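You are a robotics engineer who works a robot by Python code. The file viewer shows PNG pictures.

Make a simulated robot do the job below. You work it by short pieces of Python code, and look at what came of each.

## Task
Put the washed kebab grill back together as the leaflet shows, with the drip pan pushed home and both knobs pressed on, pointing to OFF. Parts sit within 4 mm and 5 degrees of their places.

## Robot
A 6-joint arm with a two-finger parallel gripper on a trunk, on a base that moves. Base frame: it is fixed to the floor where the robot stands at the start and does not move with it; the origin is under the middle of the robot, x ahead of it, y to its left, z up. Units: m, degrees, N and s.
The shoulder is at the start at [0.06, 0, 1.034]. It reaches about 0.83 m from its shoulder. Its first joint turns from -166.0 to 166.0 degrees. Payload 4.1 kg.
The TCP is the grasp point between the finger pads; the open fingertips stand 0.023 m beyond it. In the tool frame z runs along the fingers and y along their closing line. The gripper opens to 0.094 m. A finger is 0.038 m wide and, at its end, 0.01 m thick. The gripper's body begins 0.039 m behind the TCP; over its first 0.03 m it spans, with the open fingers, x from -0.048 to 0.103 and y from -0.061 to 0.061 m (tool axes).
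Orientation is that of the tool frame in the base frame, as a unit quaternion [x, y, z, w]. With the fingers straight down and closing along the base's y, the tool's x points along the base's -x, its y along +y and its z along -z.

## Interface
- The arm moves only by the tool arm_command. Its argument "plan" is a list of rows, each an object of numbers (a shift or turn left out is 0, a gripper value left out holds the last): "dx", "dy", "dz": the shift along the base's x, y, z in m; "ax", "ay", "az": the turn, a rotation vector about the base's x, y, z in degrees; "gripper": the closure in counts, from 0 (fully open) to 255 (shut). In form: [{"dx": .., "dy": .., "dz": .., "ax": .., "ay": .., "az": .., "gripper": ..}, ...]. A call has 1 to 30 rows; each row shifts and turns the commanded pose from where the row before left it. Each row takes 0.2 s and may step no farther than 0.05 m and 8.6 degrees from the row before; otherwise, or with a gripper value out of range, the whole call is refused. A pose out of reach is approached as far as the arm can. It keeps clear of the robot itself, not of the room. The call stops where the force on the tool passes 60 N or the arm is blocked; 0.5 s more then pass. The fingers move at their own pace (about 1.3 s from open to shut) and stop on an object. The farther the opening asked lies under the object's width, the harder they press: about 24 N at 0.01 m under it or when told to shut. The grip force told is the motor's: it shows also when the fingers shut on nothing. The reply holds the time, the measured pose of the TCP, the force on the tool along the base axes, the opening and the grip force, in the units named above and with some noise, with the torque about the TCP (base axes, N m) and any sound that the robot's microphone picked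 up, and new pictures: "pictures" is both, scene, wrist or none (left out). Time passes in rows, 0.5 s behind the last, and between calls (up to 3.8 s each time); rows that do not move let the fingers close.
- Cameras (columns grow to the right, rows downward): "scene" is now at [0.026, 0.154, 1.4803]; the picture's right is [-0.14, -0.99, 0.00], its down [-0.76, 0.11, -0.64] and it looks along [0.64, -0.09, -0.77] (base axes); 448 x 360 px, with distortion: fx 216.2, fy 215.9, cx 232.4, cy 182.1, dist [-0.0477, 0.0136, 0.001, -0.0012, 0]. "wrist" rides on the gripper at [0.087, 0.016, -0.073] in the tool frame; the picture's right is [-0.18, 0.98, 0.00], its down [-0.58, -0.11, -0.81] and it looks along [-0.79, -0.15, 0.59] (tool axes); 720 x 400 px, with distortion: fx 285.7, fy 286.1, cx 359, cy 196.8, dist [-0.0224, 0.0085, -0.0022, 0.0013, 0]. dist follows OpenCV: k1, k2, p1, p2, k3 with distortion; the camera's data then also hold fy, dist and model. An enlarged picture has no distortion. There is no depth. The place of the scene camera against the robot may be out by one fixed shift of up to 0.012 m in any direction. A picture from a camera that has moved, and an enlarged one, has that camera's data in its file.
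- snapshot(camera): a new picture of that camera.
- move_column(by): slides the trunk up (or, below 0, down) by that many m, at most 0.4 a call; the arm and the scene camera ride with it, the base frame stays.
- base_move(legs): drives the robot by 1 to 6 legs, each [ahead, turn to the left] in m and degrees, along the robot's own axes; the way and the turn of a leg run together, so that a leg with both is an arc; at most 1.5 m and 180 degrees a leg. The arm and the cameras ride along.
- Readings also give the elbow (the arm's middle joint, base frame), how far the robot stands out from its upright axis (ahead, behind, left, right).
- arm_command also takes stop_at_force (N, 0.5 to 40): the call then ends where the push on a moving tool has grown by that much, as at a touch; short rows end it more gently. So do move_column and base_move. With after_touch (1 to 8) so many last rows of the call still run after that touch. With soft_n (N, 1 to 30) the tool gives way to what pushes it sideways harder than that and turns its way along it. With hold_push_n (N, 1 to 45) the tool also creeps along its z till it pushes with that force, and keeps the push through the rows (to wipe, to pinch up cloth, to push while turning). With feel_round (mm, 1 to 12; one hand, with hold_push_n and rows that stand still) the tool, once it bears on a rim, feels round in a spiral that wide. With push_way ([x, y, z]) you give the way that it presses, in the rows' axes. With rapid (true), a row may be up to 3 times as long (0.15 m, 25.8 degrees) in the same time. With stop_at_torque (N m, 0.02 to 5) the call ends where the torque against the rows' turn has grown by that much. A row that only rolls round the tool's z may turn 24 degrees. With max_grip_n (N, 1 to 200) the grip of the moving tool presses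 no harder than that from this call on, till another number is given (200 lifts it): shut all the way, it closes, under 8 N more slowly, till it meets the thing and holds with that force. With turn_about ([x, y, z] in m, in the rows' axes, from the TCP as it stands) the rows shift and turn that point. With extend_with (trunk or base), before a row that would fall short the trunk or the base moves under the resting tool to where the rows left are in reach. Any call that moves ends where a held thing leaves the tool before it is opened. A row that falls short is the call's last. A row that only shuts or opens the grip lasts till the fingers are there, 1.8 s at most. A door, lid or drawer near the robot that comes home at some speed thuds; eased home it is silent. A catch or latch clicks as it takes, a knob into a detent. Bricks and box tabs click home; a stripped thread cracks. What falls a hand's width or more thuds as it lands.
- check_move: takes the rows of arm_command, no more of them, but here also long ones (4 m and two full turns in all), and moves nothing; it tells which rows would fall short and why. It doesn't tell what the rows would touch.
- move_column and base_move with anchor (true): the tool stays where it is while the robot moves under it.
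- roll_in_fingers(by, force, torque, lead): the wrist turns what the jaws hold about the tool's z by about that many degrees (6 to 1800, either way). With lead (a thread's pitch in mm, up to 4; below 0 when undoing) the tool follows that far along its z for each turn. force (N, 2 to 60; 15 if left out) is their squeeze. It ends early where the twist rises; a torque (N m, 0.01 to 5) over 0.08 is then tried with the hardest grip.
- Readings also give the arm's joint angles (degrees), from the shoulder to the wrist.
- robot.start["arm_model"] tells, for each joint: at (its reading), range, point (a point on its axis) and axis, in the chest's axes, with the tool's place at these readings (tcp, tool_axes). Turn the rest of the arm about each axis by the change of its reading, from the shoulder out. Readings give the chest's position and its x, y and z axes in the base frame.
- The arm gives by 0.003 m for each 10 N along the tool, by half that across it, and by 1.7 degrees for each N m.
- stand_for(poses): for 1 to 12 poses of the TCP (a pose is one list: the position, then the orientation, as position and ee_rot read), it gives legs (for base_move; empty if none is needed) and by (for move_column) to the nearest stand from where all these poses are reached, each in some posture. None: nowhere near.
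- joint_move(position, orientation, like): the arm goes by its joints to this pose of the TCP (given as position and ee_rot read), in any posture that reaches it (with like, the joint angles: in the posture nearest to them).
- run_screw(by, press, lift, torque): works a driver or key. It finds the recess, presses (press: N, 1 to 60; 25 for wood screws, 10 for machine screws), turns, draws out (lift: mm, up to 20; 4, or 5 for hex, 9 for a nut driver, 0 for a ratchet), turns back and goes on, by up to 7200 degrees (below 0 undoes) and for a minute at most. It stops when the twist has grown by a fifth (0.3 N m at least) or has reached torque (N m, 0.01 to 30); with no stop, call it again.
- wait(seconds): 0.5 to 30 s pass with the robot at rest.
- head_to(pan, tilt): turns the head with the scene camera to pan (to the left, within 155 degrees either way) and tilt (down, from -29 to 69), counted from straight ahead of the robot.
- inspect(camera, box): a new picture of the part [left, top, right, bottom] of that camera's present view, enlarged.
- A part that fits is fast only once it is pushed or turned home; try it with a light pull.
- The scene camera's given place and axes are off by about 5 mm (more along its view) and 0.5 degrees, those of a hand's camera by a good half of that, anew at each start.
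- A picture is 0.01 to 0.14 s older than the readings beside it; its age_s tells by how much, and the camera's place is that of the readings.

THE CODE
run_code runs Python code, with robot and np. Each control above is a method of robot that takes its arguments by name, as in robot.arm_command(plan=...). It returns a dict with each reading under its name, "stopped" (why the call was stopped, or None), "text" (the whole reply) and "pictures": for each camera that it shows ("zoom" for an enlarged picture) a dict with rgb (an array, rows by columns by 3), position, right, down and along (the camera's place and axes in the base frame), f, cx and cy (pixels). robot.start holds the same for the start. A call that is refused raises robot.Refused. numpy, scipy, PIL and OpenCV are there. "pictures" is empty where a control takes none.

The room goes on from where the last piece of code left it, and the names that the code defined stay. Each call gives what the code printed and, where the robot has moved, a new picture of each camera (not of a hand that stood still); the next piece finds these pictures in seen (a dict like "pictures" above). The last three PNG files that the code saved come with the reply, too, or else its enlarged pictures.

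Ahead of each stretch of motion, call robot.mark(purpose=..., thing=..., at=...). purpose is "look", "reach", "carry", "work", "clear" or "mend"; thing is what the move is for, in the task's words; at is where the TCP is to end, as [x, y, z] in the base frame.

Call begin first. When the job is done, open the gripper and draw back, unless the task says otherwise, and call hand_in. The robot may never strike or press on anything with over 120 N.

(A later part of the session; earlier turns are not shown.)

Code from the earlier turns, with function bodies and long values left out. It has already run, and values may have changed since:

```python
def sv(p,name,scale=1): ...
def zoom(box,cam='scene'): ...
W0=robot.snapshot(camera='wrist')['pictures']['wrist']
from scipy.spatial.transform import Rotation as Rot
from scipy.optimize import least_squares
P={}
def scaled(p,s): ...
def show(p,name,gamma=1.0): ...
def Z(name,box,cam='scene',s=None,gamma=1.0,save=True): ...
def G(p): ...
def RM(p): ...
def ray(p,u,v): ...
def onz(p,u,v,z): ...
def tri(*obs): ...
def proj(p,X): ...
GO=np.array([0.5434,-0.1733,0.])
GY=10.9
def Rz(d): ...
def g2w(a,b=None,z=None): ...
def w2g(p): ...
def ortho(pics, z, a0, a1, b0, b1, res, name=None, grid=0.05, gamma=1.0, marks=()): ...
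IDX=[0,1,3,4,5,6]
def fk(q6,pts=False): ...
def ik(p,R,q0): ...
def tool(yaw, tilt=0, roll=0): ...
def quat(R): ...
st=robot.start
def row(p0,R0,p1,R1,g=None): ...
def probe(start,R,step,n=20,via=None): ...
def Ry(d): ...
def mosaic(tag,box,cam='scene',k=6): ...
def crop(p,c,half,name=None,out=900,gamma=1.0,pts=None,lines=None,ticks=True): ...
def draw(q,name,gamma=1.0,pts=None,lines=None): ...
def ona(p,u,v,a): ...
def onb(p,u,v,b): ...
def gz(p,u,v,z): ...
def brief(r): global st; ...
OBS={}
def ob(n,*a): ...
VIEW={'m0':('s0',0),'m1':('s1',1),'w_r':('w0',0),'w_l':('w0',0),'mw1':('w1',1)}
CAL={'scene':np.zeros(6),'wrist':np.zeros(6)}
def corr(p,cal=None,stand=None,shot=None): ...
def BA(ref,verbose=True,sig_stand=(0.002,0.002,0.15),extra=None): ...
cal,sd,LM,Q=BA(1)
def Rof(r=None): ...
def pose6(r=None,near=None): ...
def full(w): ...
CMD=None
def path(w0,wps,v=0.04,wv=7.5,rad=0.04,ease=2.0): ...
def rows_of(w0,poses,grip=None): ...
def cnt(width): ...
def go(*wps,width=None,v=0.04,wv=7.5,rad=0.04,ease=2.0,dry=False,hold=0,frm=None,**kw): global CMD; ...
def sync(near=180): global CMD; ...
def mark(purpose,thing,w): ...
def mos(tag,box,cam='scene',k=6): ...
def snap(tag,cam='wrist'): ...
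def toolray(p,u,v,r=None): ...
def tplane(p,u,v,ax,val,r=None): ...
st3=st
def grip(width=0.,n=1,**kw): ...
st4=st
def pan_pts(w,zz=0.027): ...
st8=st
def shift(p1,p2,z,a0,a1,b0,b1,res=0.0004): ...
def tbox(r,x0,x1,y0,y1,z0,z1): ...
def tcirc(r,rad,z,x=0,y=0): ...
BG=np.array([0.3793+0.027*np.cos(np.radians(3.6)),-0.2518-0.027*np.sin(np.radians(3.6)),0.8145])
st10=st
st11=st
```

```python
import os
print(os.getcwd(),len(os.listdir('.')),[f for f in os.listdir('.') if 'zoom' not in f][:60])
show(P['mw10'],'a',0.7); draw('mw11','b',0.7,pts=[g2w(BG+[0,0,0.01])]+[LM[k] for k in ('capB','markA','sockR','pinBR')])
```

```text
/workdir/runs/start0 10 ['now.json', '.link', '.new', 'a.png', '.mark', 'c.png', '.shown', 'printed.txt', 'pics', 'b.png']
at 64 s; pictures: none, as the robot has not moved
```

View /workdir/runs/start0/a.png

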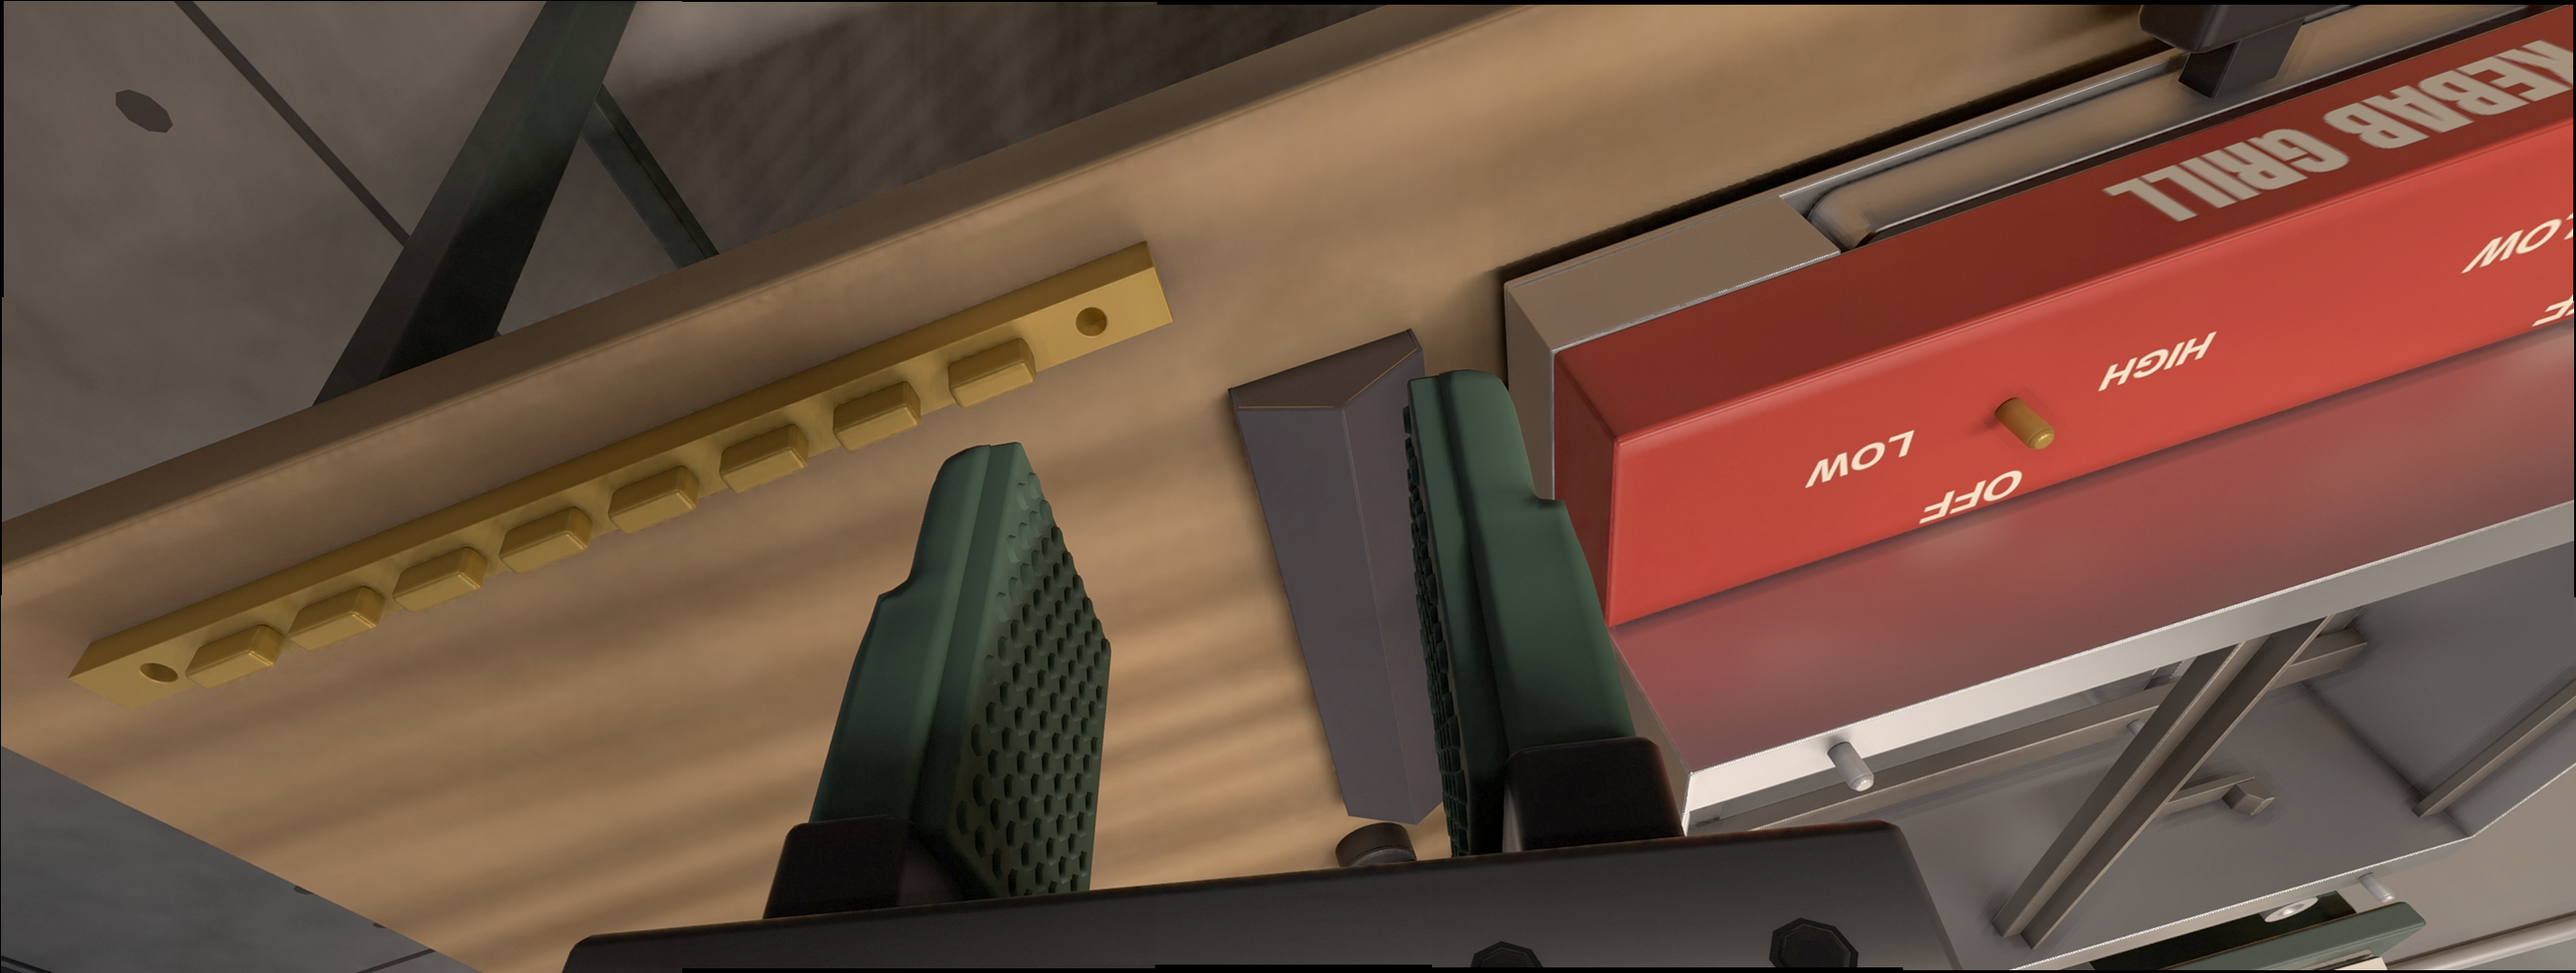

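View /workdir/runs/start0/b.png

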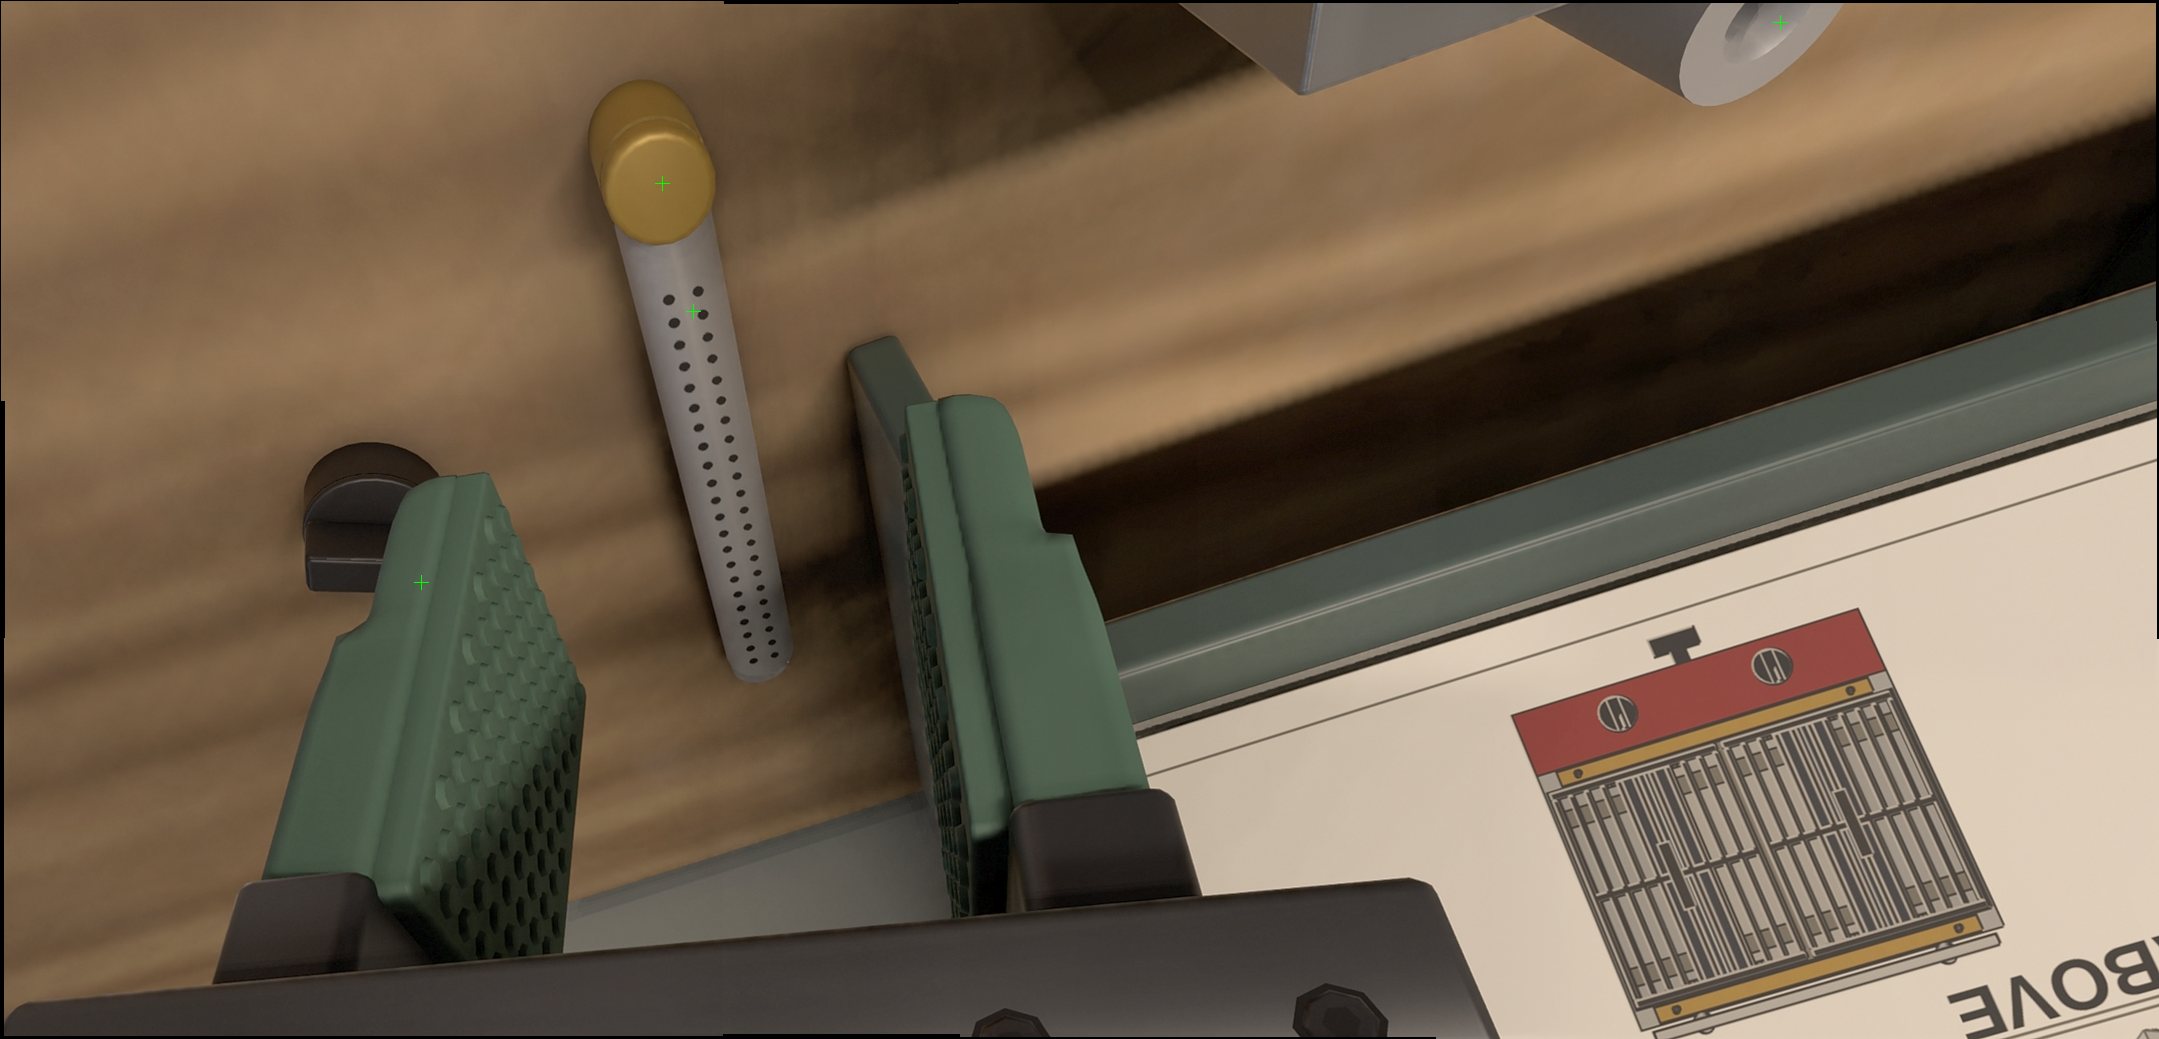

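```python
for i in range(4):
    r=robot.snapshot(camera='wrist'); p=r['pictures']['wrist']
    print([k for k in r if k not in('text','pictures','stopped')][:4],p['position'],p['along'],p['right'])
for i in range(3):
    r=robot.wait(seconds=0.5); p=robot.snapshot(camera='wrist')['pictures']['wrist']; R=Rof(r)
    q=np.array(r['joint angles'])[IDX]; pf,Rf=fk(q); C=np.array(r['chest axes']).T
    print(r['position'],r['ee_rot'],'cam in tool',(p['position']-r['position'])@R,p['along']@R,'fk',C@pf+r['chest position'])
for r,k in ((st3,'mw3'),(st4,'mw4'),(st8,'mw8'),(st10,'mw10'),(st11,'mw11'),(robot.start,None)):
    p=P[k]['raw'] if k else W0; R=Rof(r); print(k,(p['position']-r['position'])@R,p['along']@R,p['right']@R)
```

```text
['taken'] [ 0.8536 -0.3811  1.0631] [ 0.7895  0.0817 -0.6083] [0.0548 0.9778 0.2024]
['taken'] [ 0.8536 -0.3811  1.0631] [ 0.7895  0.0817 -0.6083] [0.0548 0.9778 0.2024]
['taken'] [ 0.8536 -0.3811  1.0631] [ 0.7895  0.0817 -0.6083] [0.0548 0.9778 0.2024]
['taken'] [ 0.8536 -0.3811  1.0631] [ 0.7895  0.0817 -0.6083] [0.0548 0.9778 0.2024]
[0.9412, -0.3687, 0.9888] [-0.066, 0.992, 0.103, -0.007] cam in tool [ 0.0883  0.0144 -0.0726] [-0.7934 -0.1484  0.5903] fk [ 0.9417 -0.3698  0.9891]
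[0.9411, -0.3687, 0.9889] [-0.066, 0.992, 0.103, -0.007] cam in tool [ 0.0883  0.0144 -0.0726] [-0.7934 -0.1483  0.5903] fk [ 0.9415 -0.3698  0.9893]
[0.9411, -0.3687, 0.9889] [-0.066, 0.992, 0.103, -0.007] cam in tool [ 0.0883  0.0144 -0.0726] [-0.7934 -0.1483  0.5903] fk [ 0.9415 -0.3698  0.9893]
mw3 [ 0.0882  0.0151 -0.0742] [-0.7927 -0.1469  0.5917] [-0.1829  0.9832 -0.001 ]
mw4 [ 0.0876  0.0146 -0.0741] [-0.7925 -0.1454  0.5924] [-0.1808  0.9835 -0.0006]
mw8 [ 0.0861  0.0169 -0.0726] [-0.7919 -0.151   0.5918] [-0.1864  0.9825  0.0013]
mw10 [ 0.0867  0.0163 -0.072 ] [-0.7922 -0.1489  0.5919] [-0.1845  0.9828  0.0004]
mw11 [ 0.0884  0.0144 -0.0726] [-0.7935 -0.1481  0.5902] [-0.1838  0.983  -0.0005]
None [ 0.0892  0.0181 -0.0725] [-0.7923 -0.1493  0.5915] [-0.1851  0.9827  0.0003]
at 66 s; pictures: scene, wrist
```

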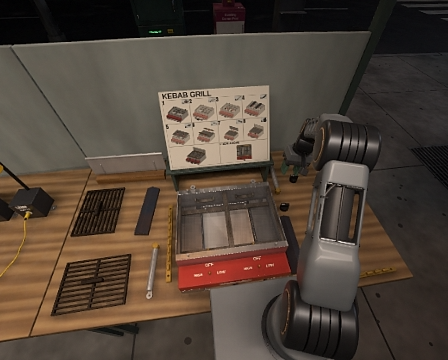

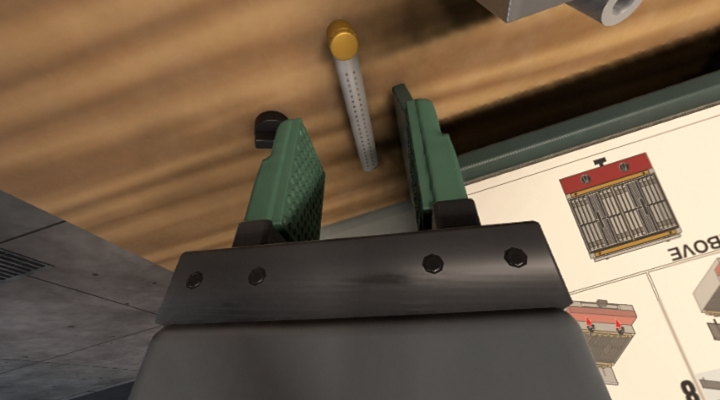

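```python
def orth(M):
    U,_,Vt=np.linalg.svd(M); return U@Vt
pairs=[(st3,'mw3'),(st4,'mw4'),(st8,'mw8'),(st10,'mw10'),(st11,'mw11'),(robot.start,None)]
CT_R=orth(sum(Rof(r).T@RM(P[k]['raw'] if k else W0) for r,k in pairs)); CT_p=np.array([0.0873,0.016,-0.073])
def toolpose(p):
    p=G(p); p=p.get('raw',p); R=orth(RM(p))@CT_R.T; return p['position']-R@CT_p,R
def six(pos,R,near=180):
    M=Rz(-GY)@R; y,t,ro=Rot.from_matrix(M@np.diag([1.,-1,-1])).as_euler('ZYX',degrees=True)
    return np.r_[w2g(pos),y+360*round((near-y)/360),-t,ro]
for k,c in (('mw3',(0.3595,-0.4477,0.875,82.8,0,0)),('mw4',(0.3592,-0.4480,0.8275,82.8,0,0)),('w5',(0.345,-0.448,0.92,82.8,0,0)),('w6',(-0.362,-0.001,0.8445,270,0,0.6)),('mw7',(-0.051,-0.0035,0.843,270,0,0.2)),('mw10',(-0.09,-0.272,0.99,176.4,0,-12))):
    e=six(*toolpose(k),c[3])-c; print(k,e[:3]*1000,e[3:])
def tpt(p,u,v,ax,val):
    o,d=ray(p,u,v); t,R=toolpose(p); o=(o-t)@R; d=d@R; return o+d*(val-o[ax])/d[ax]
for k,w,pts in (('mw3',0.0623,((241,366),(325,530),(697,293))),('mw11',0.0425,((487,473),(584,688),(907,405))),('mw8',0.0456,((896,358),(970,520),(1233,303)))):
    print(k,w/2,[tpt(k,u,v,2,0.023) for u,v in pts])
```

```text
mw3 [-0.8754  1.8957  1.5558] [ 0.0043 -0.0109 -0.2198]
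mw4 [0.1294 0.4996 0.0208] [-0.0358 -0.0354 -0.1196]
w5 [-1.2859  1.0688 -0.2016] [-0.1209  0.0313 -0.1942]
w6 [0.2227 1.5024 0.8829] [ 0.1358 -0.1416 -0.363 ]
mw7 [-1.2191  0.824   1.1804] [ 0.2832 -0.062   0.1039]
mw10 [ 3.5324 -0.5821 -0.6814] [-0.0715 -0.0316  0.1823]
mw3 0.03115 [array([ 0.0169, -0.0317,  0.023 ]), array([-0.0193, -0.0318,  0.023 ]), array([0.017 , 0.0309, 0.023 ])]
mw11 0.02125 [array([ 0.017 , -0.0222,  0.023 ]), array([-0.0176, -0.0217,  0.023 ]), array([0.0172, 0.0211, 0.023 ])]
mw8 0.0228 [array([ 0.0169, -0.0239,  0.023 ]), array([-0.0183, -0.0237,  0.023 ]), array([0.0171, 0.0227, 0.023 ])]
at 66 s; pictures: none, as the robot has not moved
```

```python
k=2756/2576
def s10(u,v): return ('mw10',(u+.5)*k-.5,(v+.5)*k-.5)
ob('railB1',s10(1091,322),('m3',909,600));ob('stemR',s10(2043,438),('m3',643,498));ob('pinFR',s10(1861,783),('m3',712,401));ob('redFR',s10(1617,441));ob('rimFR',s10(1690,773),('m3',763,415))
ob('tentB_FR',s10(1229,390));ob('sockL',s10(2290,910),('m3',364,230));ob('railB2',s10(159,672),('m0',1686,437))
ob('sockR',('mw11',1765,26),('m3',632,209));ob('pinFL',('m3',342,436));ob('eyeA',('m3',174,646));ob('railA1',('m3',257,577));ob('railA2',('m3',264,354));ob('stemL',('m3',432,519))
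def uncrop(c,p,u,v): 
    o,d=ray(c,u,v); return (p,*proj(p,o+d))
B=g2w(0.46,-0.24,0.85)
ca=crop('m1',B,170,None,900);cb=crop('m3',B,120,None,900);cc=crop('mw2',g2w(0.46,-0.25,0.81),170,None,900)
ob('hB1',uncrop(ca,'m1',523.5,546.5),uncrop(cb,'m3',533.5,565),uncrop(cc,'mw2',475.5,192.5),('mw11',683.5,295.5))
ob('hB2',uncrop(ca,'m1',452,270),uncrop(cb,'m3',470.5,303),uncrop(cc,'mw2',390.5,607),('mw11',764,658))
OBS['capB']={}; ob('capB',uncrop(ca,'m1',541,601),uncrop(cb,'m3',548,617),uncrop(cc,'mw2',493,95),('mw11',659,188))
VIEW.update({'m3':('s3',3),'mw10':('w10',3),'mw11':('w11',4),'mw2':('w2',2)})
def sym(X):
    g={n:w2g(x) for n,x in X.items()}
    r=[g[a][2]-g[b][2] for a,b in (('sockL','sockR'),('pinFL','pinFR'),('pinBL','pinBR'),('pinFL','pinBL'),('stemL','stemR'),('bpinL','bpinR'),('railB1','railB2'),('railA1','railA2'),('railA1','railB1'),('hB1','hB2'),('rimFL','rimFR'),('rimFL','rimBL'),('rimBR','rimBL'))]
    return np.array(r)/0.0003
cal,sd,LM,Q=BA(4,sig_stand=(0.0007,0.0007,0.06),extra=sym)
for n,X in LM.items(): print(n,w2g(X))
```

```text
cost 40.035890005349074 
scene [-0.0049 -0.0032 -0.0034 -0.0445  0.3015 -0.194 ] [0.0027 0.0028 0.0033 0.086  0.0872 0.0928] 
wrist [-0.0011  0.0003  0.0014 -0.0635 -0.1236  0.0125] [0.0025 0.0025 0.0033 0.0878 0.0829 0.0867] 
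stands {0: array([ 0.0002, -0.0002,  0.0239]), 1: array([-0.0002,  0.0001, -0.0456]), 2: array([0.0001, 0.0002, 0.0067]), 3: array([-0.0002, -0.0001, -0.001 ]), 4: array([0., 0., 0.])}
m0 rms 0.47 [('tentB_FR', [-1.4, 1.0])]
m1 rms 0.38 []
w_r rms 0.40 []
w_l rms 0.38 []
mw1 rms 0.33 []
m3 rms 0.33 []
mw10 rms 0.09 []
mw11 rms 0.13 []
mw2 rms 0.24 []
sockL [0.3547 0.1156 0.9332]
sockR [ 0.3541 -0.124   0.9332]
pinBL [0.3344 0.1359 0.9437]
pinBR [ 0.3337 -0.1455  0.9435]
bpinL [0.2922 0.0755 0.8684]
bpinR [ 0.2919 -0.084   0.8684]
pinFL [0.08   0.1361 0.9439]
pinFR [ 0.0799 -0.1436  0.9441]
stemL [0.0331 0.0764 0.8957]
stemR [ 0.0325 -0.0835  0.8957]
eyeA [0.0138 0.2876 0.8016]
railA1 [0.0678 0.2245 0.8115]
railA2 [0.3476 0.2277 0.8115]
railB1 [-0.0288 -0.2909  0.8115]
markA [ 0.4477 -0.3433  0.831 ]
markB [ 0.2953 -0.2518  0.8304]
capB [ 0.3785 -0.2549  0.8245]
capA [0.1835 0.276  0.8216]
redFL [0.0039 0.1757 0.8788]
redFR [ 0.0029 -0.1818  0.881 ]
rimFL [0.0715 0.1754 0.9325]
rimFR [ 0.0704 -0.1824  0.9325]
rimBL [0.3441 0.1746 0.9326]
rimBR [ 0.3429 -0.1841  0.9326]
tentB_FR [ 0.0115 -0.262   0.8012]
tentA_ridgeB [0.4727 0.3115 0.8229]
tentA_ridgeF [0.2483 0.3389 0.8182]
railB2 [-0.0248 -0.5699  0.8115]
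hB1 [ 0.4028 -0.2561  0.8238]
hB2 [ 0.5244 -0.2638  0.8238]
at 66 s; pictures: none, as the robot has not moved
```

```python
import inspect as _i
FING=(('mw3',((241,366),(325,530),(697,293))),('mw11',((487,473),(584,688),(907,405))),('mw8',((896,358),(970,520),(1233,303))))
def fingc(calw):
    out=[]
    for k,pts in FING:
        q=corr(k,calw); a,b,c=[tpt(q,u,v,2,0.023) for u,v in pts]; out.append([(a[0]+b[0])/2,(a[1]+c[1])/2])
    return np.mean(out,0)
def BA(ref,verbose=True,sig_stand=(0.0005,0.0005,0.04),extra=None):
    names=[n for n in OBS if len(OBS[n])>=2]; shots=sorted({v[0] for v in VIEW.values()}); stands=sorted({v[1] for v in VIEW.values()}-{ref})
    X0=np.array([tri(*[(G(p),*uv) for p,uv in OBS[n].items()])[0] for n in names])
    ns,nt=len(shots),len(stands)
    def unpack(x):
        cal={'scene':x[:6],'wrist':x[6:12]}; sh=dict(zip(shots,x[12:12+6*ns].reshape(-1,6))); sd=dict(zip(stands,x[12+6*ns:12+6*ns+3*nt].reshape(-1,3))); sd[ref]=np.zeros(3)
        return cal,sh,sd,x[12+6*ns+3*nt:].reshape(-1,3)
    per={p:([i for i,n in enumerate(names) if p in OBS[n]],np.array([OBS[n][p] for n in names if p in OBS[n]])) for p in VIEW}
    def res(x,det=False):
        cal,sh,sd,X=unpack(x); out=[];D={}
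        for p,(s,t) in VIEW.items():
            ii,uv=per[p]
            if not ii: continue
            q=corr(p,cal[G(p)['cam']],sd[t],sh[s]); dep=((X[ii]-q['position'])@q['along'])[:,None]
            e=(proj(q,X[ii])-uv); mm=e*dep/q['f']; D[p]=(ii,mm*1000,q)
            out.append((mm/np.hypot(0.0002,0.8*dep/q['f'])).ravel())
        if det: return D
        out+=[cal['scene']/[.008,.008,.01,.5,.5,.5],cal['wrist']/[.003,.003,.004,.3,.3,.3],fingc(cal['wrist'])/0.0005]
        out+=[sh[s]/[.0002,.0002,.0002,.03,.03,.03] for s in shots]+[sd[t]/sig_stand for t in stands]
        if extra: out.append(extra(dict(zip(names,X))))
        return np.concatenate(out)
    x0=np.r_[CAL['scene'],CAL['wrist'],np.zeros(6*ns+3*nt),X0.ravel()]
    s=least_squares(res,x0,x_scale='jac',loss='soft_l1',f_scale=2.,max_nfev=15)
    cal,sh,sd,X=unpack(s.x); D=res(s.x,True); cov=np.linalg.pinv(s.jac.T@s.jac); sg=np.sqrt(np.diag(cov))
    if verbose:
        print('cost',s.cost,'\nscene',cal['scene'],sg[:6],'\nwrist',cal['wrist'],sg[6:12],'fing',fingc(cal['wrist']))
        print({p:round(float(np.sqrt((mm**2).mean())),2) for p,(ii,mm,q) in D.items()})
        for p,(ii,mm,q) in D.items():
            bad=[(names[i],m.round(1).tolist()) for i,m in zip(ii,mm) if np.abs(m).max()>1.2]
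            if bad: print(p,bad)
    return cal,sd,dict(zip(names,X)),{p:d[2] for p,d in D.items()}
def applycal(cal,Q):
    CAL.update(cal)
    for k in list(P):
        if 'raw' in P[k] and len(k)>1: P[k]=Q.get(k) or corr(k)
cal,sd,LM,Q=BA(4,extra=sym); applycal(cal,Q)
for n,X in LM.items(): print(n,w2g(X))
```

```text
cost 51.086237977331784 
scene [-0.006  -0.0023 -0.0035 -0.0404  0.3072 -0.178 ] [0.0013 0.0011 0.0029 0.0646 0.0675 0.068 ] 
wrist [-0.     -0.0009  0.0008 -0.0819 -0.127   0.0227] [0.0005 0.0007 0.0029 0.0577 0.0595 0.0646] fing [-0.0001 -0.0001]
{'m0': 0.49, 'm1': 0.4, 'w_r': 0.37, 'w_l': 0.42, 'mw1': 0.33, 'm3': 0.33, 'mw10': 0.11, 'mw11': 0.12, 'mw2': 0.27}
m0 [('tentB_FR', [-1.6, 1.0])]
m1 [('capB', [-0.1, 1.2])]
w_l [('pinFL', [0.3, 1.2])]
sockL [0.3537 0.1167 0.9332]
sockR [ 0.3532 -0.1228  0.9331]
pinBL [0.3335 0.137  0.9436]
pinBR [ 0.3328 -0.1444  0.9433]
bpinL [0.2914 0.0767 0.8682]
bpinR [ 0.2911 -0.0828  0.8682]
pinFL [0.0792 0.1373 0.9438]
pinFR [ 0.079  -0.1423  0.9441]
stemL [0.0324 0.0776 0.8956]
stemR [ 0.0316 -0.0821  0.8957]
eyeA [0.0132 0.2887 0.8013]
railA1 [0.0671 0.2256 0.8114]
railA2 [0.3469 0.2287 0.8113]
railB1 [-0.0296 -0.2895  0.8114]
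markA [ 0.4467 -0.3421  0.831 ]
markB [ 0.2946 -0.2506  0.8301]
capB [ 0.3775 -0.2535  0.8243]
capA [0.1828 0.2771 0.8214]
redFL [0.0032 0.1768 0.8786]
redFR [ 0.0021 -0.1804  0.8809]
rimFL [0.0708 0.1765 0.9324]
rimFR [ 0.0695 -0.1811  0.9324]
rimBL [0.3433 0.1757 0.9324]
rimBR [ 0.3419 -0.1828  0.9324]
tentB_FR [ 0.0108 -0.2607  0.8008]
tentA_ridgeB [0.4716 0.3124 0.8231]
tentA_ridgeF [0.2475 0.3399 0.8181]
railB2 [-0.0257 -0.5684  0.8114]
hB1 [ 0.4018 -0.2548  0.8236]
hB2 [ 0.5232 -0.2625  0.8236]
at 66 s; pictures: none, as the robot has not moved
```

```python
def now(near=None):
    p=robot.snapshot(camera='wrist')['pictures']['wrist']
    return six(*toolpose(p),CMD[3] if near is None else near)
def brief(r,v=False):
    global st
    st=r; x,y,h=r['robot x, y, heading']
    print('t',r['clock'],'| F',r['contact_force'],'T',r['wrist_torque'],'open',r['opening'],'grip',r['grip_force'],'| base',w2g([x,y,0])[:2],'h %.1f'%(h-GY),'z',r['chest position'][2],'q',[r['joint angles'][i] for i in IDX])
    known=('clock','position','ee_rot','contact_force','wrist_torque','opening','grip_force','joint angles','elbow','trunk travel','robot x','stands out','chest ','head pan','joints allow')
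    for l in r['text'].split('\n'):
        if not l.startswith(known): print('   >>',l[:200])
    return r
def go(*wps,width=None,v=0.04,wv=7.5,rad=0.04,ease=2.0,dry=False,hold=0,frm=None,**kw):
    global CMD,NOW
    w0=frm if frm is not None else CMD
    poses=path(w0,wps,v,wv,rad,ease)
    g=None if width is None else ((lambda u: cnt(width(u))) if callable(width) else cnt(width))
    R=rows_of(w0,poses,g)+[dict(dx=0.)]*hold
    if dry:
        idx=np.unique(np.linspace(0,len(poses)-1,min(30,len(poses))).astype(int))
        t=robot.check_move(plan=rows_of(w0,poses[idx]))['text']; print(len(R),'rows;',t[:400]); return t.startswith('every row')
    for i in range(0,len(R),30):
        r=robot.arm_command(plan=R[i:i+30],**kw)
        if r['stopped']: break
    brief(r)
    tgt=full(wps[-1]); NOW=now(tgt[3])
    CMD=tgt if not r['stopped'] else NOW.copy()
    print('   at',NOW,'err mm',((NOW[:3]-tgt[:3])*1000).round(1))
    return r
def gos(*wps,**kw):
    if go(*wps,**{**kw,'dry':True}): return go(*wps,**kw)
    raise RuntimeError('not in reach')
def sync(near=None):
    global CMD,NOW
    CMD=now(near); NOW=CMD.copy(); return CMD
def nudge(w,**kw):
    # go to w, taking the present offset between aim and true pose into account
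    global CMD
    CMD=now(); return go(w,**kw)
def TG(w): return tool(*full(w)[3:]).T@Rz(GY)   # rows: tool axes in the grill frame
def adv(w,d):
    w=full(w).copy(); w[:3]+=d*TG(w)[2]; return w
def u2(deg): return np.array([np.cos(np.radians(deg)),np.sin(np.radians(deg)),0])
sync(180)
BG=adv(np.r_[np.array([0.3775,-0.2534,0.8143])+0.026*u2(-3.6),176.4,0,-12],-0.016); print(BG)
h=adv(BG,-0.028); h2=adv(BG,-0.08); h2[0]-=0.015
gos(h2,h,width=0.034,v=0.03)
mos('mw12',[240,0,480,250],'wrist',3)
cap=np.array([0.3775,-0.2534,0.8243])
draw('mw12','a',0.7,pts=[g2w(cap),LM['hB1'],LM['hB2']])
print(gz('mw12',*proj('mw12',g2w(cap)),.8243))
```

```text
[  0.4032  -0.2584   0.83   176.4      0.     -12.    ]
7 rows; every row is in reach
t 67.8 | F [-0.4, 0.1, -0.2] T [0.01, -0.02, 0.01] open 0.0339 grip 0.1 | base [-0.2165 -0.1186] h 0.7 z 1.1436 q [18.3, 69.2, 60.8, 14.3, 54.0, -23.2]
   at [  0.4033  -0.263    0.8588 176.2559   0.2189 -11.972 ] err mm [0.5 1.2 1.5]
[ 0.3775 -0.2534  0.8243]
at 68 s; pictures: scene, wrist, a.png
```

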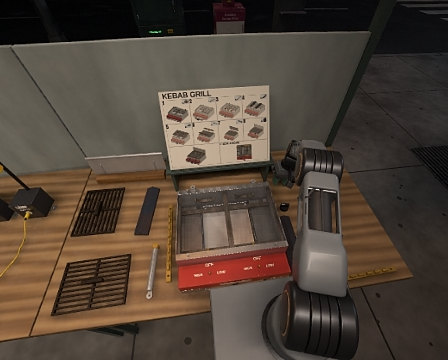

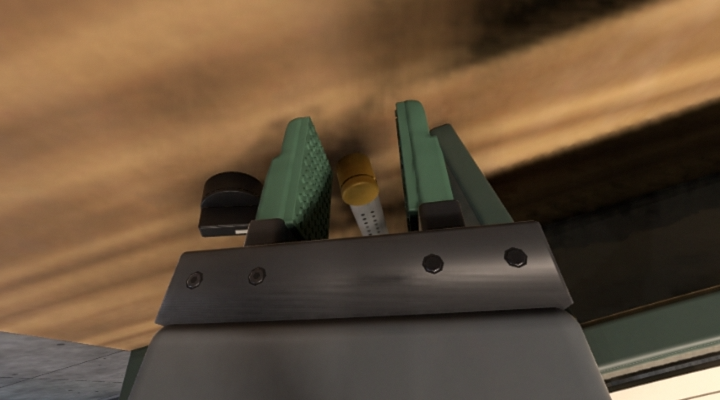

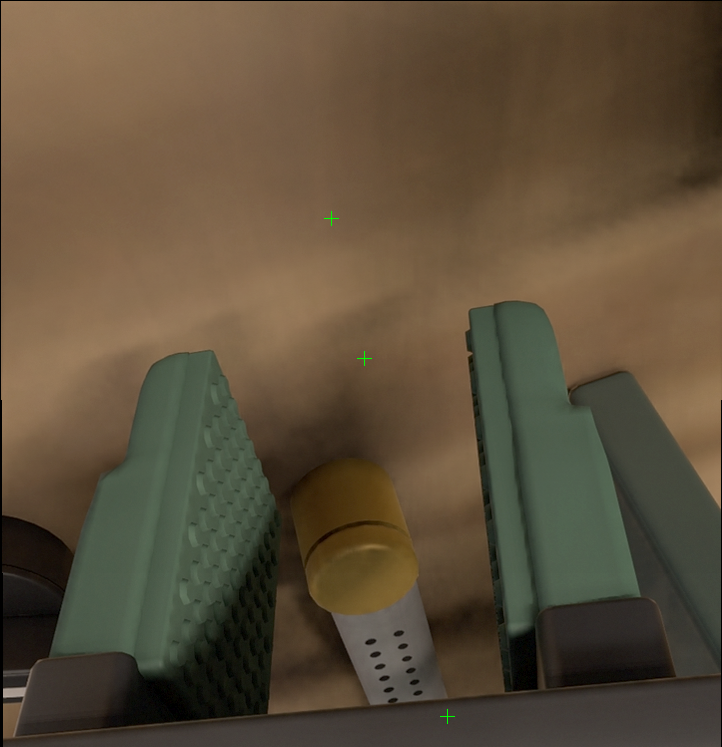

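```python
snap('w12'); q=scaled(P['w12'],1.8)
draw(q,'a',0.7,pts=[g2w(cap),LM['markA'],gz('mw11',850,355,0.7993)@Rz(GY).T+GO,g2w(gz('mw11',895,336,0.7993))])
print('cap now',gz('mw12',363,578,.8243),'h1',gz('mw12',384,637,.8236),'foot',gz('mw11',895,336,0.7993),gz('mw12',627,371,0.7993))
mos('m11',[255,150,320,225]); crop('m11',g2w(0.42,-0.27,0.82),200,'b',900,0.6,pts=[g2w(cap),LM['markA'],LM['markB'],LM['hB2']])
crop('m10',g2w(0.42,-0.27,0.82),200,'c',900,0.6,pts=[g2w(cap),LM['markA'],LM['markB'],LM['hB2']])
print(st['text'])
```

```text
cap now [ 0.4535 -0.2686  0.8243] h1 [ 0.4774 -0.2696  0.8236] foot [ 0.4463 -0.2035  0.7993] [ 0.4462 -0.2024  0.7993]
clock: 67.8
position: [0.9892, -0.3561, 0.8597]
ee_rot: [-0.062, 0.993, 0.104, -0.008]
contact_force: [-0.4, 0.1, -0.2]
wrist_torque: [0.01, -0.02, 0.01]
opening: 0.0339
grip_force: 0.1
joint angles: [18.3, 69.2, 0.0, 60.8, 14.3, 54.0, -23.2]
elbow: [0.7165, -0.3593, 1.2199]
joints allow a turn about the tool's z of: [190.0, -150.0]
trunk travel left (down, up): [-0.574, 0.016]
robot x, y, heading: [0.3532, -0.3307, 11.6]
stands out: [0.67, 0.259, 0.276, 0.268]
chest position: [0.3553, -0.3309, 1.1436]
chest axes: [[0.9811, 0.1933, -0.0001], [-0.1933, 0.9811, 0.0], [0.0001, 0.0, 1.0]]
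head pan, tilt: [-8.2, 50.0]
at 68 s; pictures: a.png, b.png, c.png
```

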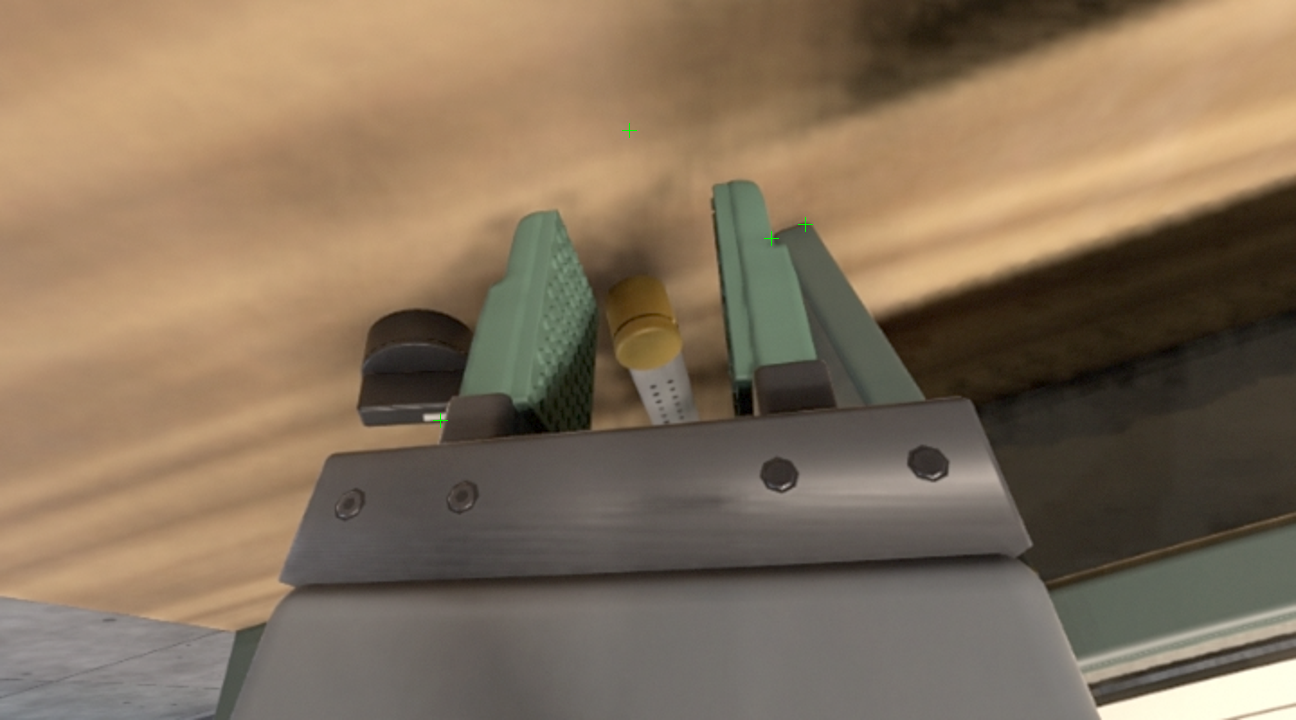

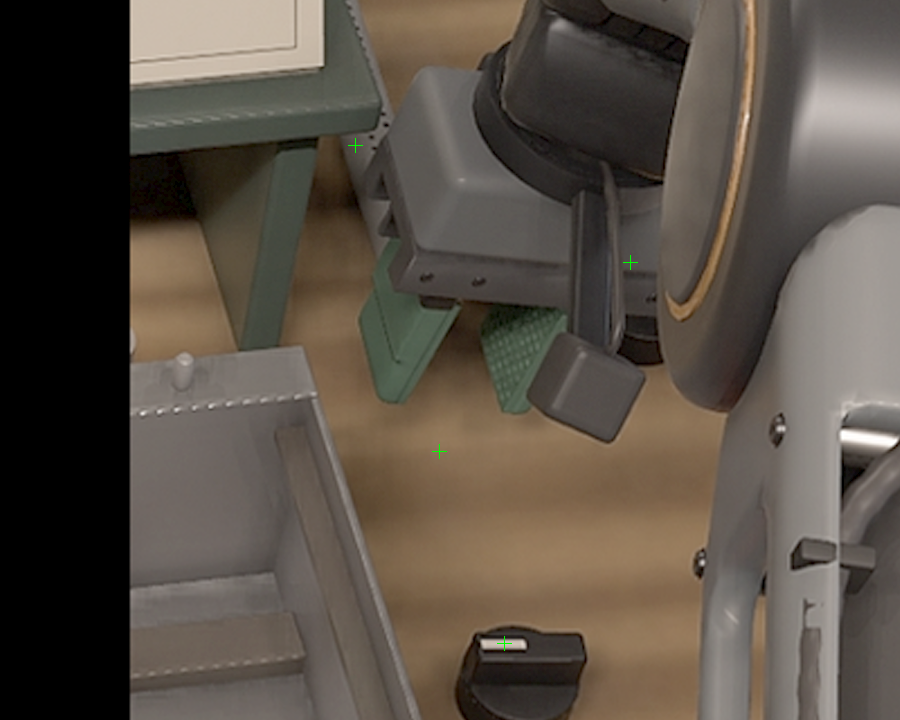

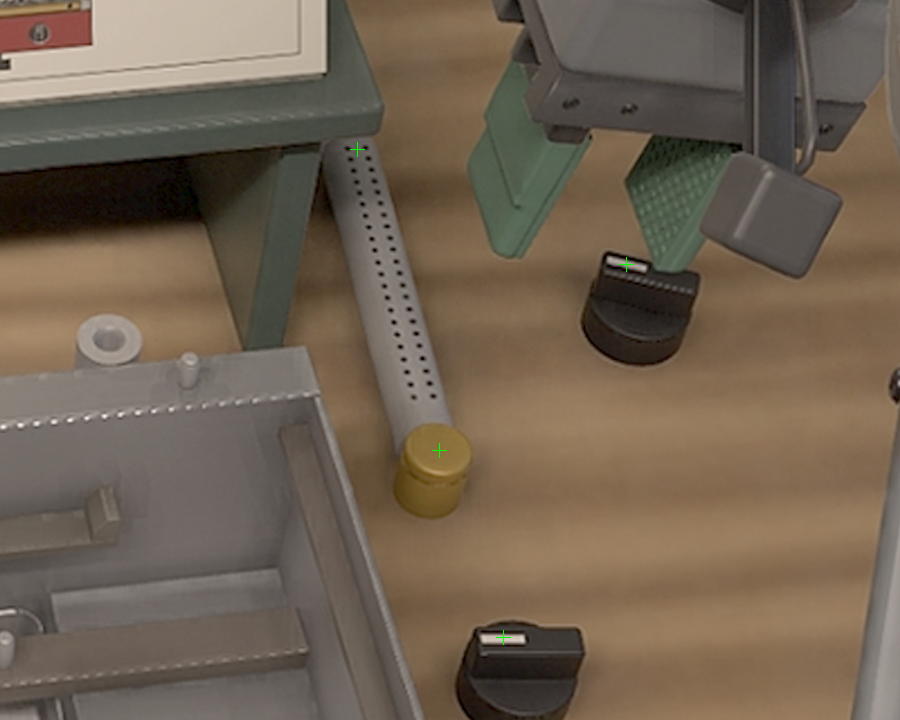

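```python
mos('mw13',[300,140,420,250],'wrist',6); show(P['mw13'],'a',0.6)
def shoulder(): return np.array(st['chest position']),np.array(st['chest axes']).T
def ikg(w,dbase=0,dz=0,q0=None):
    c,C=shoulder(); c=c+C[:,0]*dbase+[0,0,dz]; w=full(w)
    return ik(C.T@(g2w(w[:3])-c),C.T@tool(*w[3:]),q0 if q0 is not None else np.array(st['joint angles'])[IDX])
for db in (0,0.02):
  for tl,ro in ((0,-8),(-6,-8),(-10,-8),(-12,-8),(-15,-8)):
    w=adv(np.r_[np.array([0.4535,-0.2686,0.8143])+0.024*u2(-2.4),177.6,tl,ro],-0.017); q,e=ikg(w,db); print(db,tl,ro,w[:3],q.round(1),round(e,4))
mos('m12',[55,150,365,325]); show(crop('m12',(960,500),(950,490),None,1400),'b',0.7)
```

```text
0 0 -8 [ 0.4774 -0.272   0.8311] [ 16.   95.3  12.8   8.1  71.6 -15.7] 0.0125
0 -6 -8 [ 0.4756 -0.2719  0.831 ] [ 16.4  90.6  22.5  10.3  63.4 -18.5] 0.0
0 -10 -8 [ 0.4745 -0.2718  0.8309] [ 16.7  83.5  37.   12.9  52.5 -22. ] 0.0
0 -12 -8 [ 0.4739 -0.2718  0.8308] [ 16.8  81.3  41.5  14.4  48.3 -23.8] 0.0
0 -15 -8 [ 0.473  -0.2718  0.8306] [ 17.1  78.8  47.2  17.   42.7 -26.9] 0.0
0.02 0 -8 [ 0.4774 -0.272   0.8311] [ 16.5  90.6  22.3   8.3  69.2 -16.9] 0.0
0.02 -6 -8 [ 0.4756 -0.2719  0.831 ] [ 16.9  80.9  42.   11.5  53.9 -21.2] 0.0
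0.02 -10 -8 [ 0.4745 -0.2718  0.8309] [ 17.2  77.4  49.5  14.2  46.4 -24.5] 0.0
0.02 -12 -8 [ 0.4739 -0.2718  0.8308] [ 17.4  76.   52.6  15.9  42.9 -26.5] 0.0
0.02 -15 -8 [ 0.473  -0.2718  0.8306] [ 17.6  74.2  56.9  19.   38.  -30. ] 0.0
at 68 s; pictures: a.png, b.png
```

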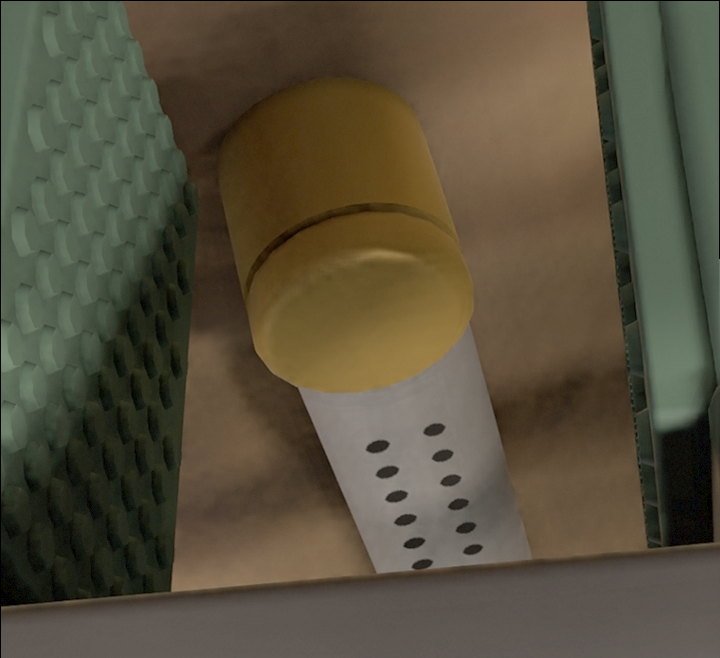

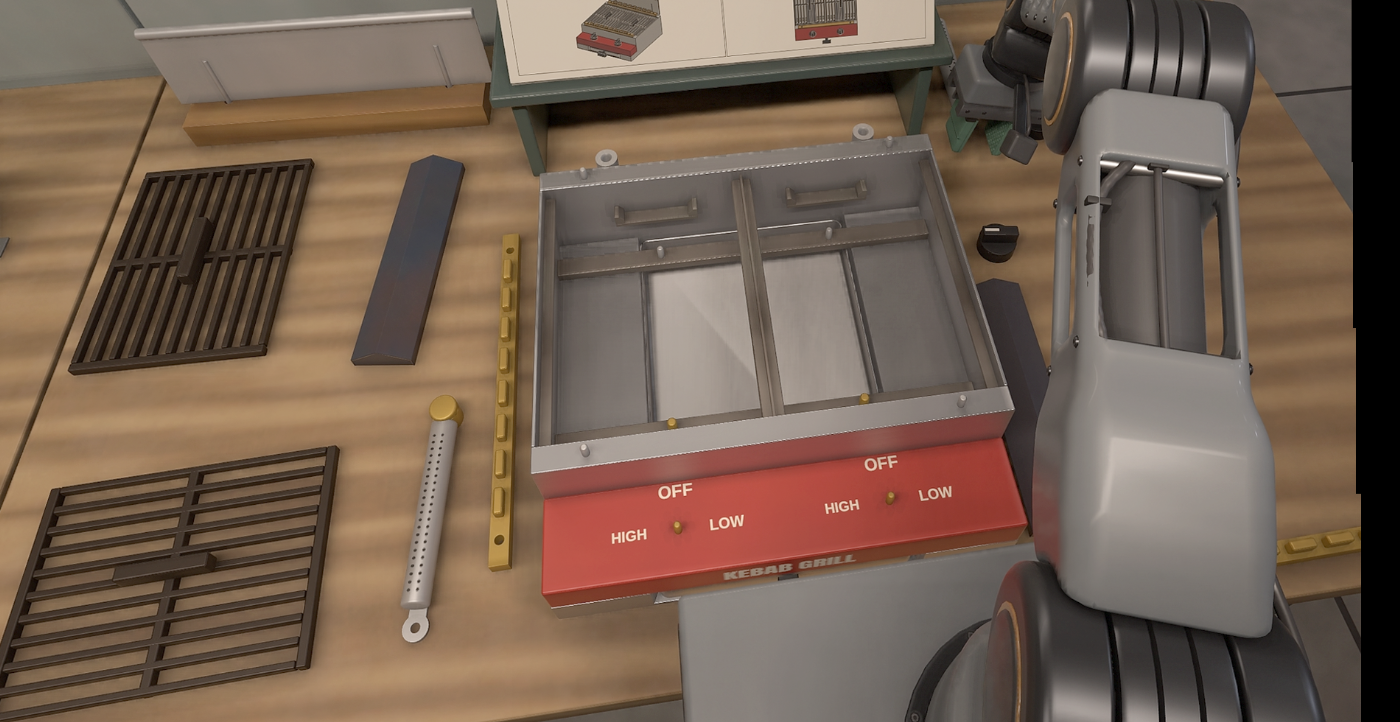

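```python
h1=gz('mw13',406,438,.8236);h5=gz('mw13',443.5,546,.8236);print(h1,h5,np.degrees(np.arctan2(*(h5-h1)[1::-1])))
print('edges',[gz('mw13',u,v,.8143) for u,v in ((301,392),(373,572),(471,325),(532,557))])
hd=np.degrees(np.arctan2(*(h5-h1)[1::-1]))
capB=h1-0.0243*u2(hd); print(capB)
BG=adv(np.r_[np.array([*capB[:2],0.8143])+0.025*u2(hd),180+hd,-10,-8],-0.0165); print(BG)
mark('reach','burner',BG)
h=adv(BG,-0.022); mid=(CMD+h)/2; mid[1]-=0.003; mid[2]+=0.004
gos(mid,h,width=0.034,v=0.025)
mos('mw14',[240,60,480,250],'wrist',4)
draw('mw14','a',0.7,pts=[g2w(capB+[0,0,.0007]),g2w(h1),g2w(h5)])
```

```text
[ 0.4776 -0.2694  0.8236] [ 0.5031 -0.2705  0.8236] -2.465060157816756
edges [array([ 0.4755, -0.2797,  0.8143]), array([ 0.5199, -0.2821,  0.8143]), array([ 0.4734, -0.2584,  0.8143]), array([ 0.5293, -0.2609,  0.8143])]
[ 0.4533 -0.2684  0.8236]
[  0.4753  -0.2716   0.8304 177.5349 -10.      -8.    ]
5 rows; every row is in reach
t 69.0 | F [-1.5, -0.5, 0.6] T [-0.02, -0.1, 0.01] open 0.0339 grip 0.0 | base [-0.2175 -0.1204] h 0.4 z 1.144 q [18.6, 67.7, 65.1, 19.3, 41.4, -36.2]
   >> stops so far: 1, the hardest at 68 N
   >> stopped in row 4: the force on the tool passed its limit at 68 N (the readings are from after the stop); the commanded pose is now the measured one
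   at [  0.4208  -0.2703   0.8548 183.157  -11.4652  -9.0221] err mm [-50.6   4.3   3. ]
at 69 s; hardest force stop 68 N; pictures: scene, wrist, a.png
```

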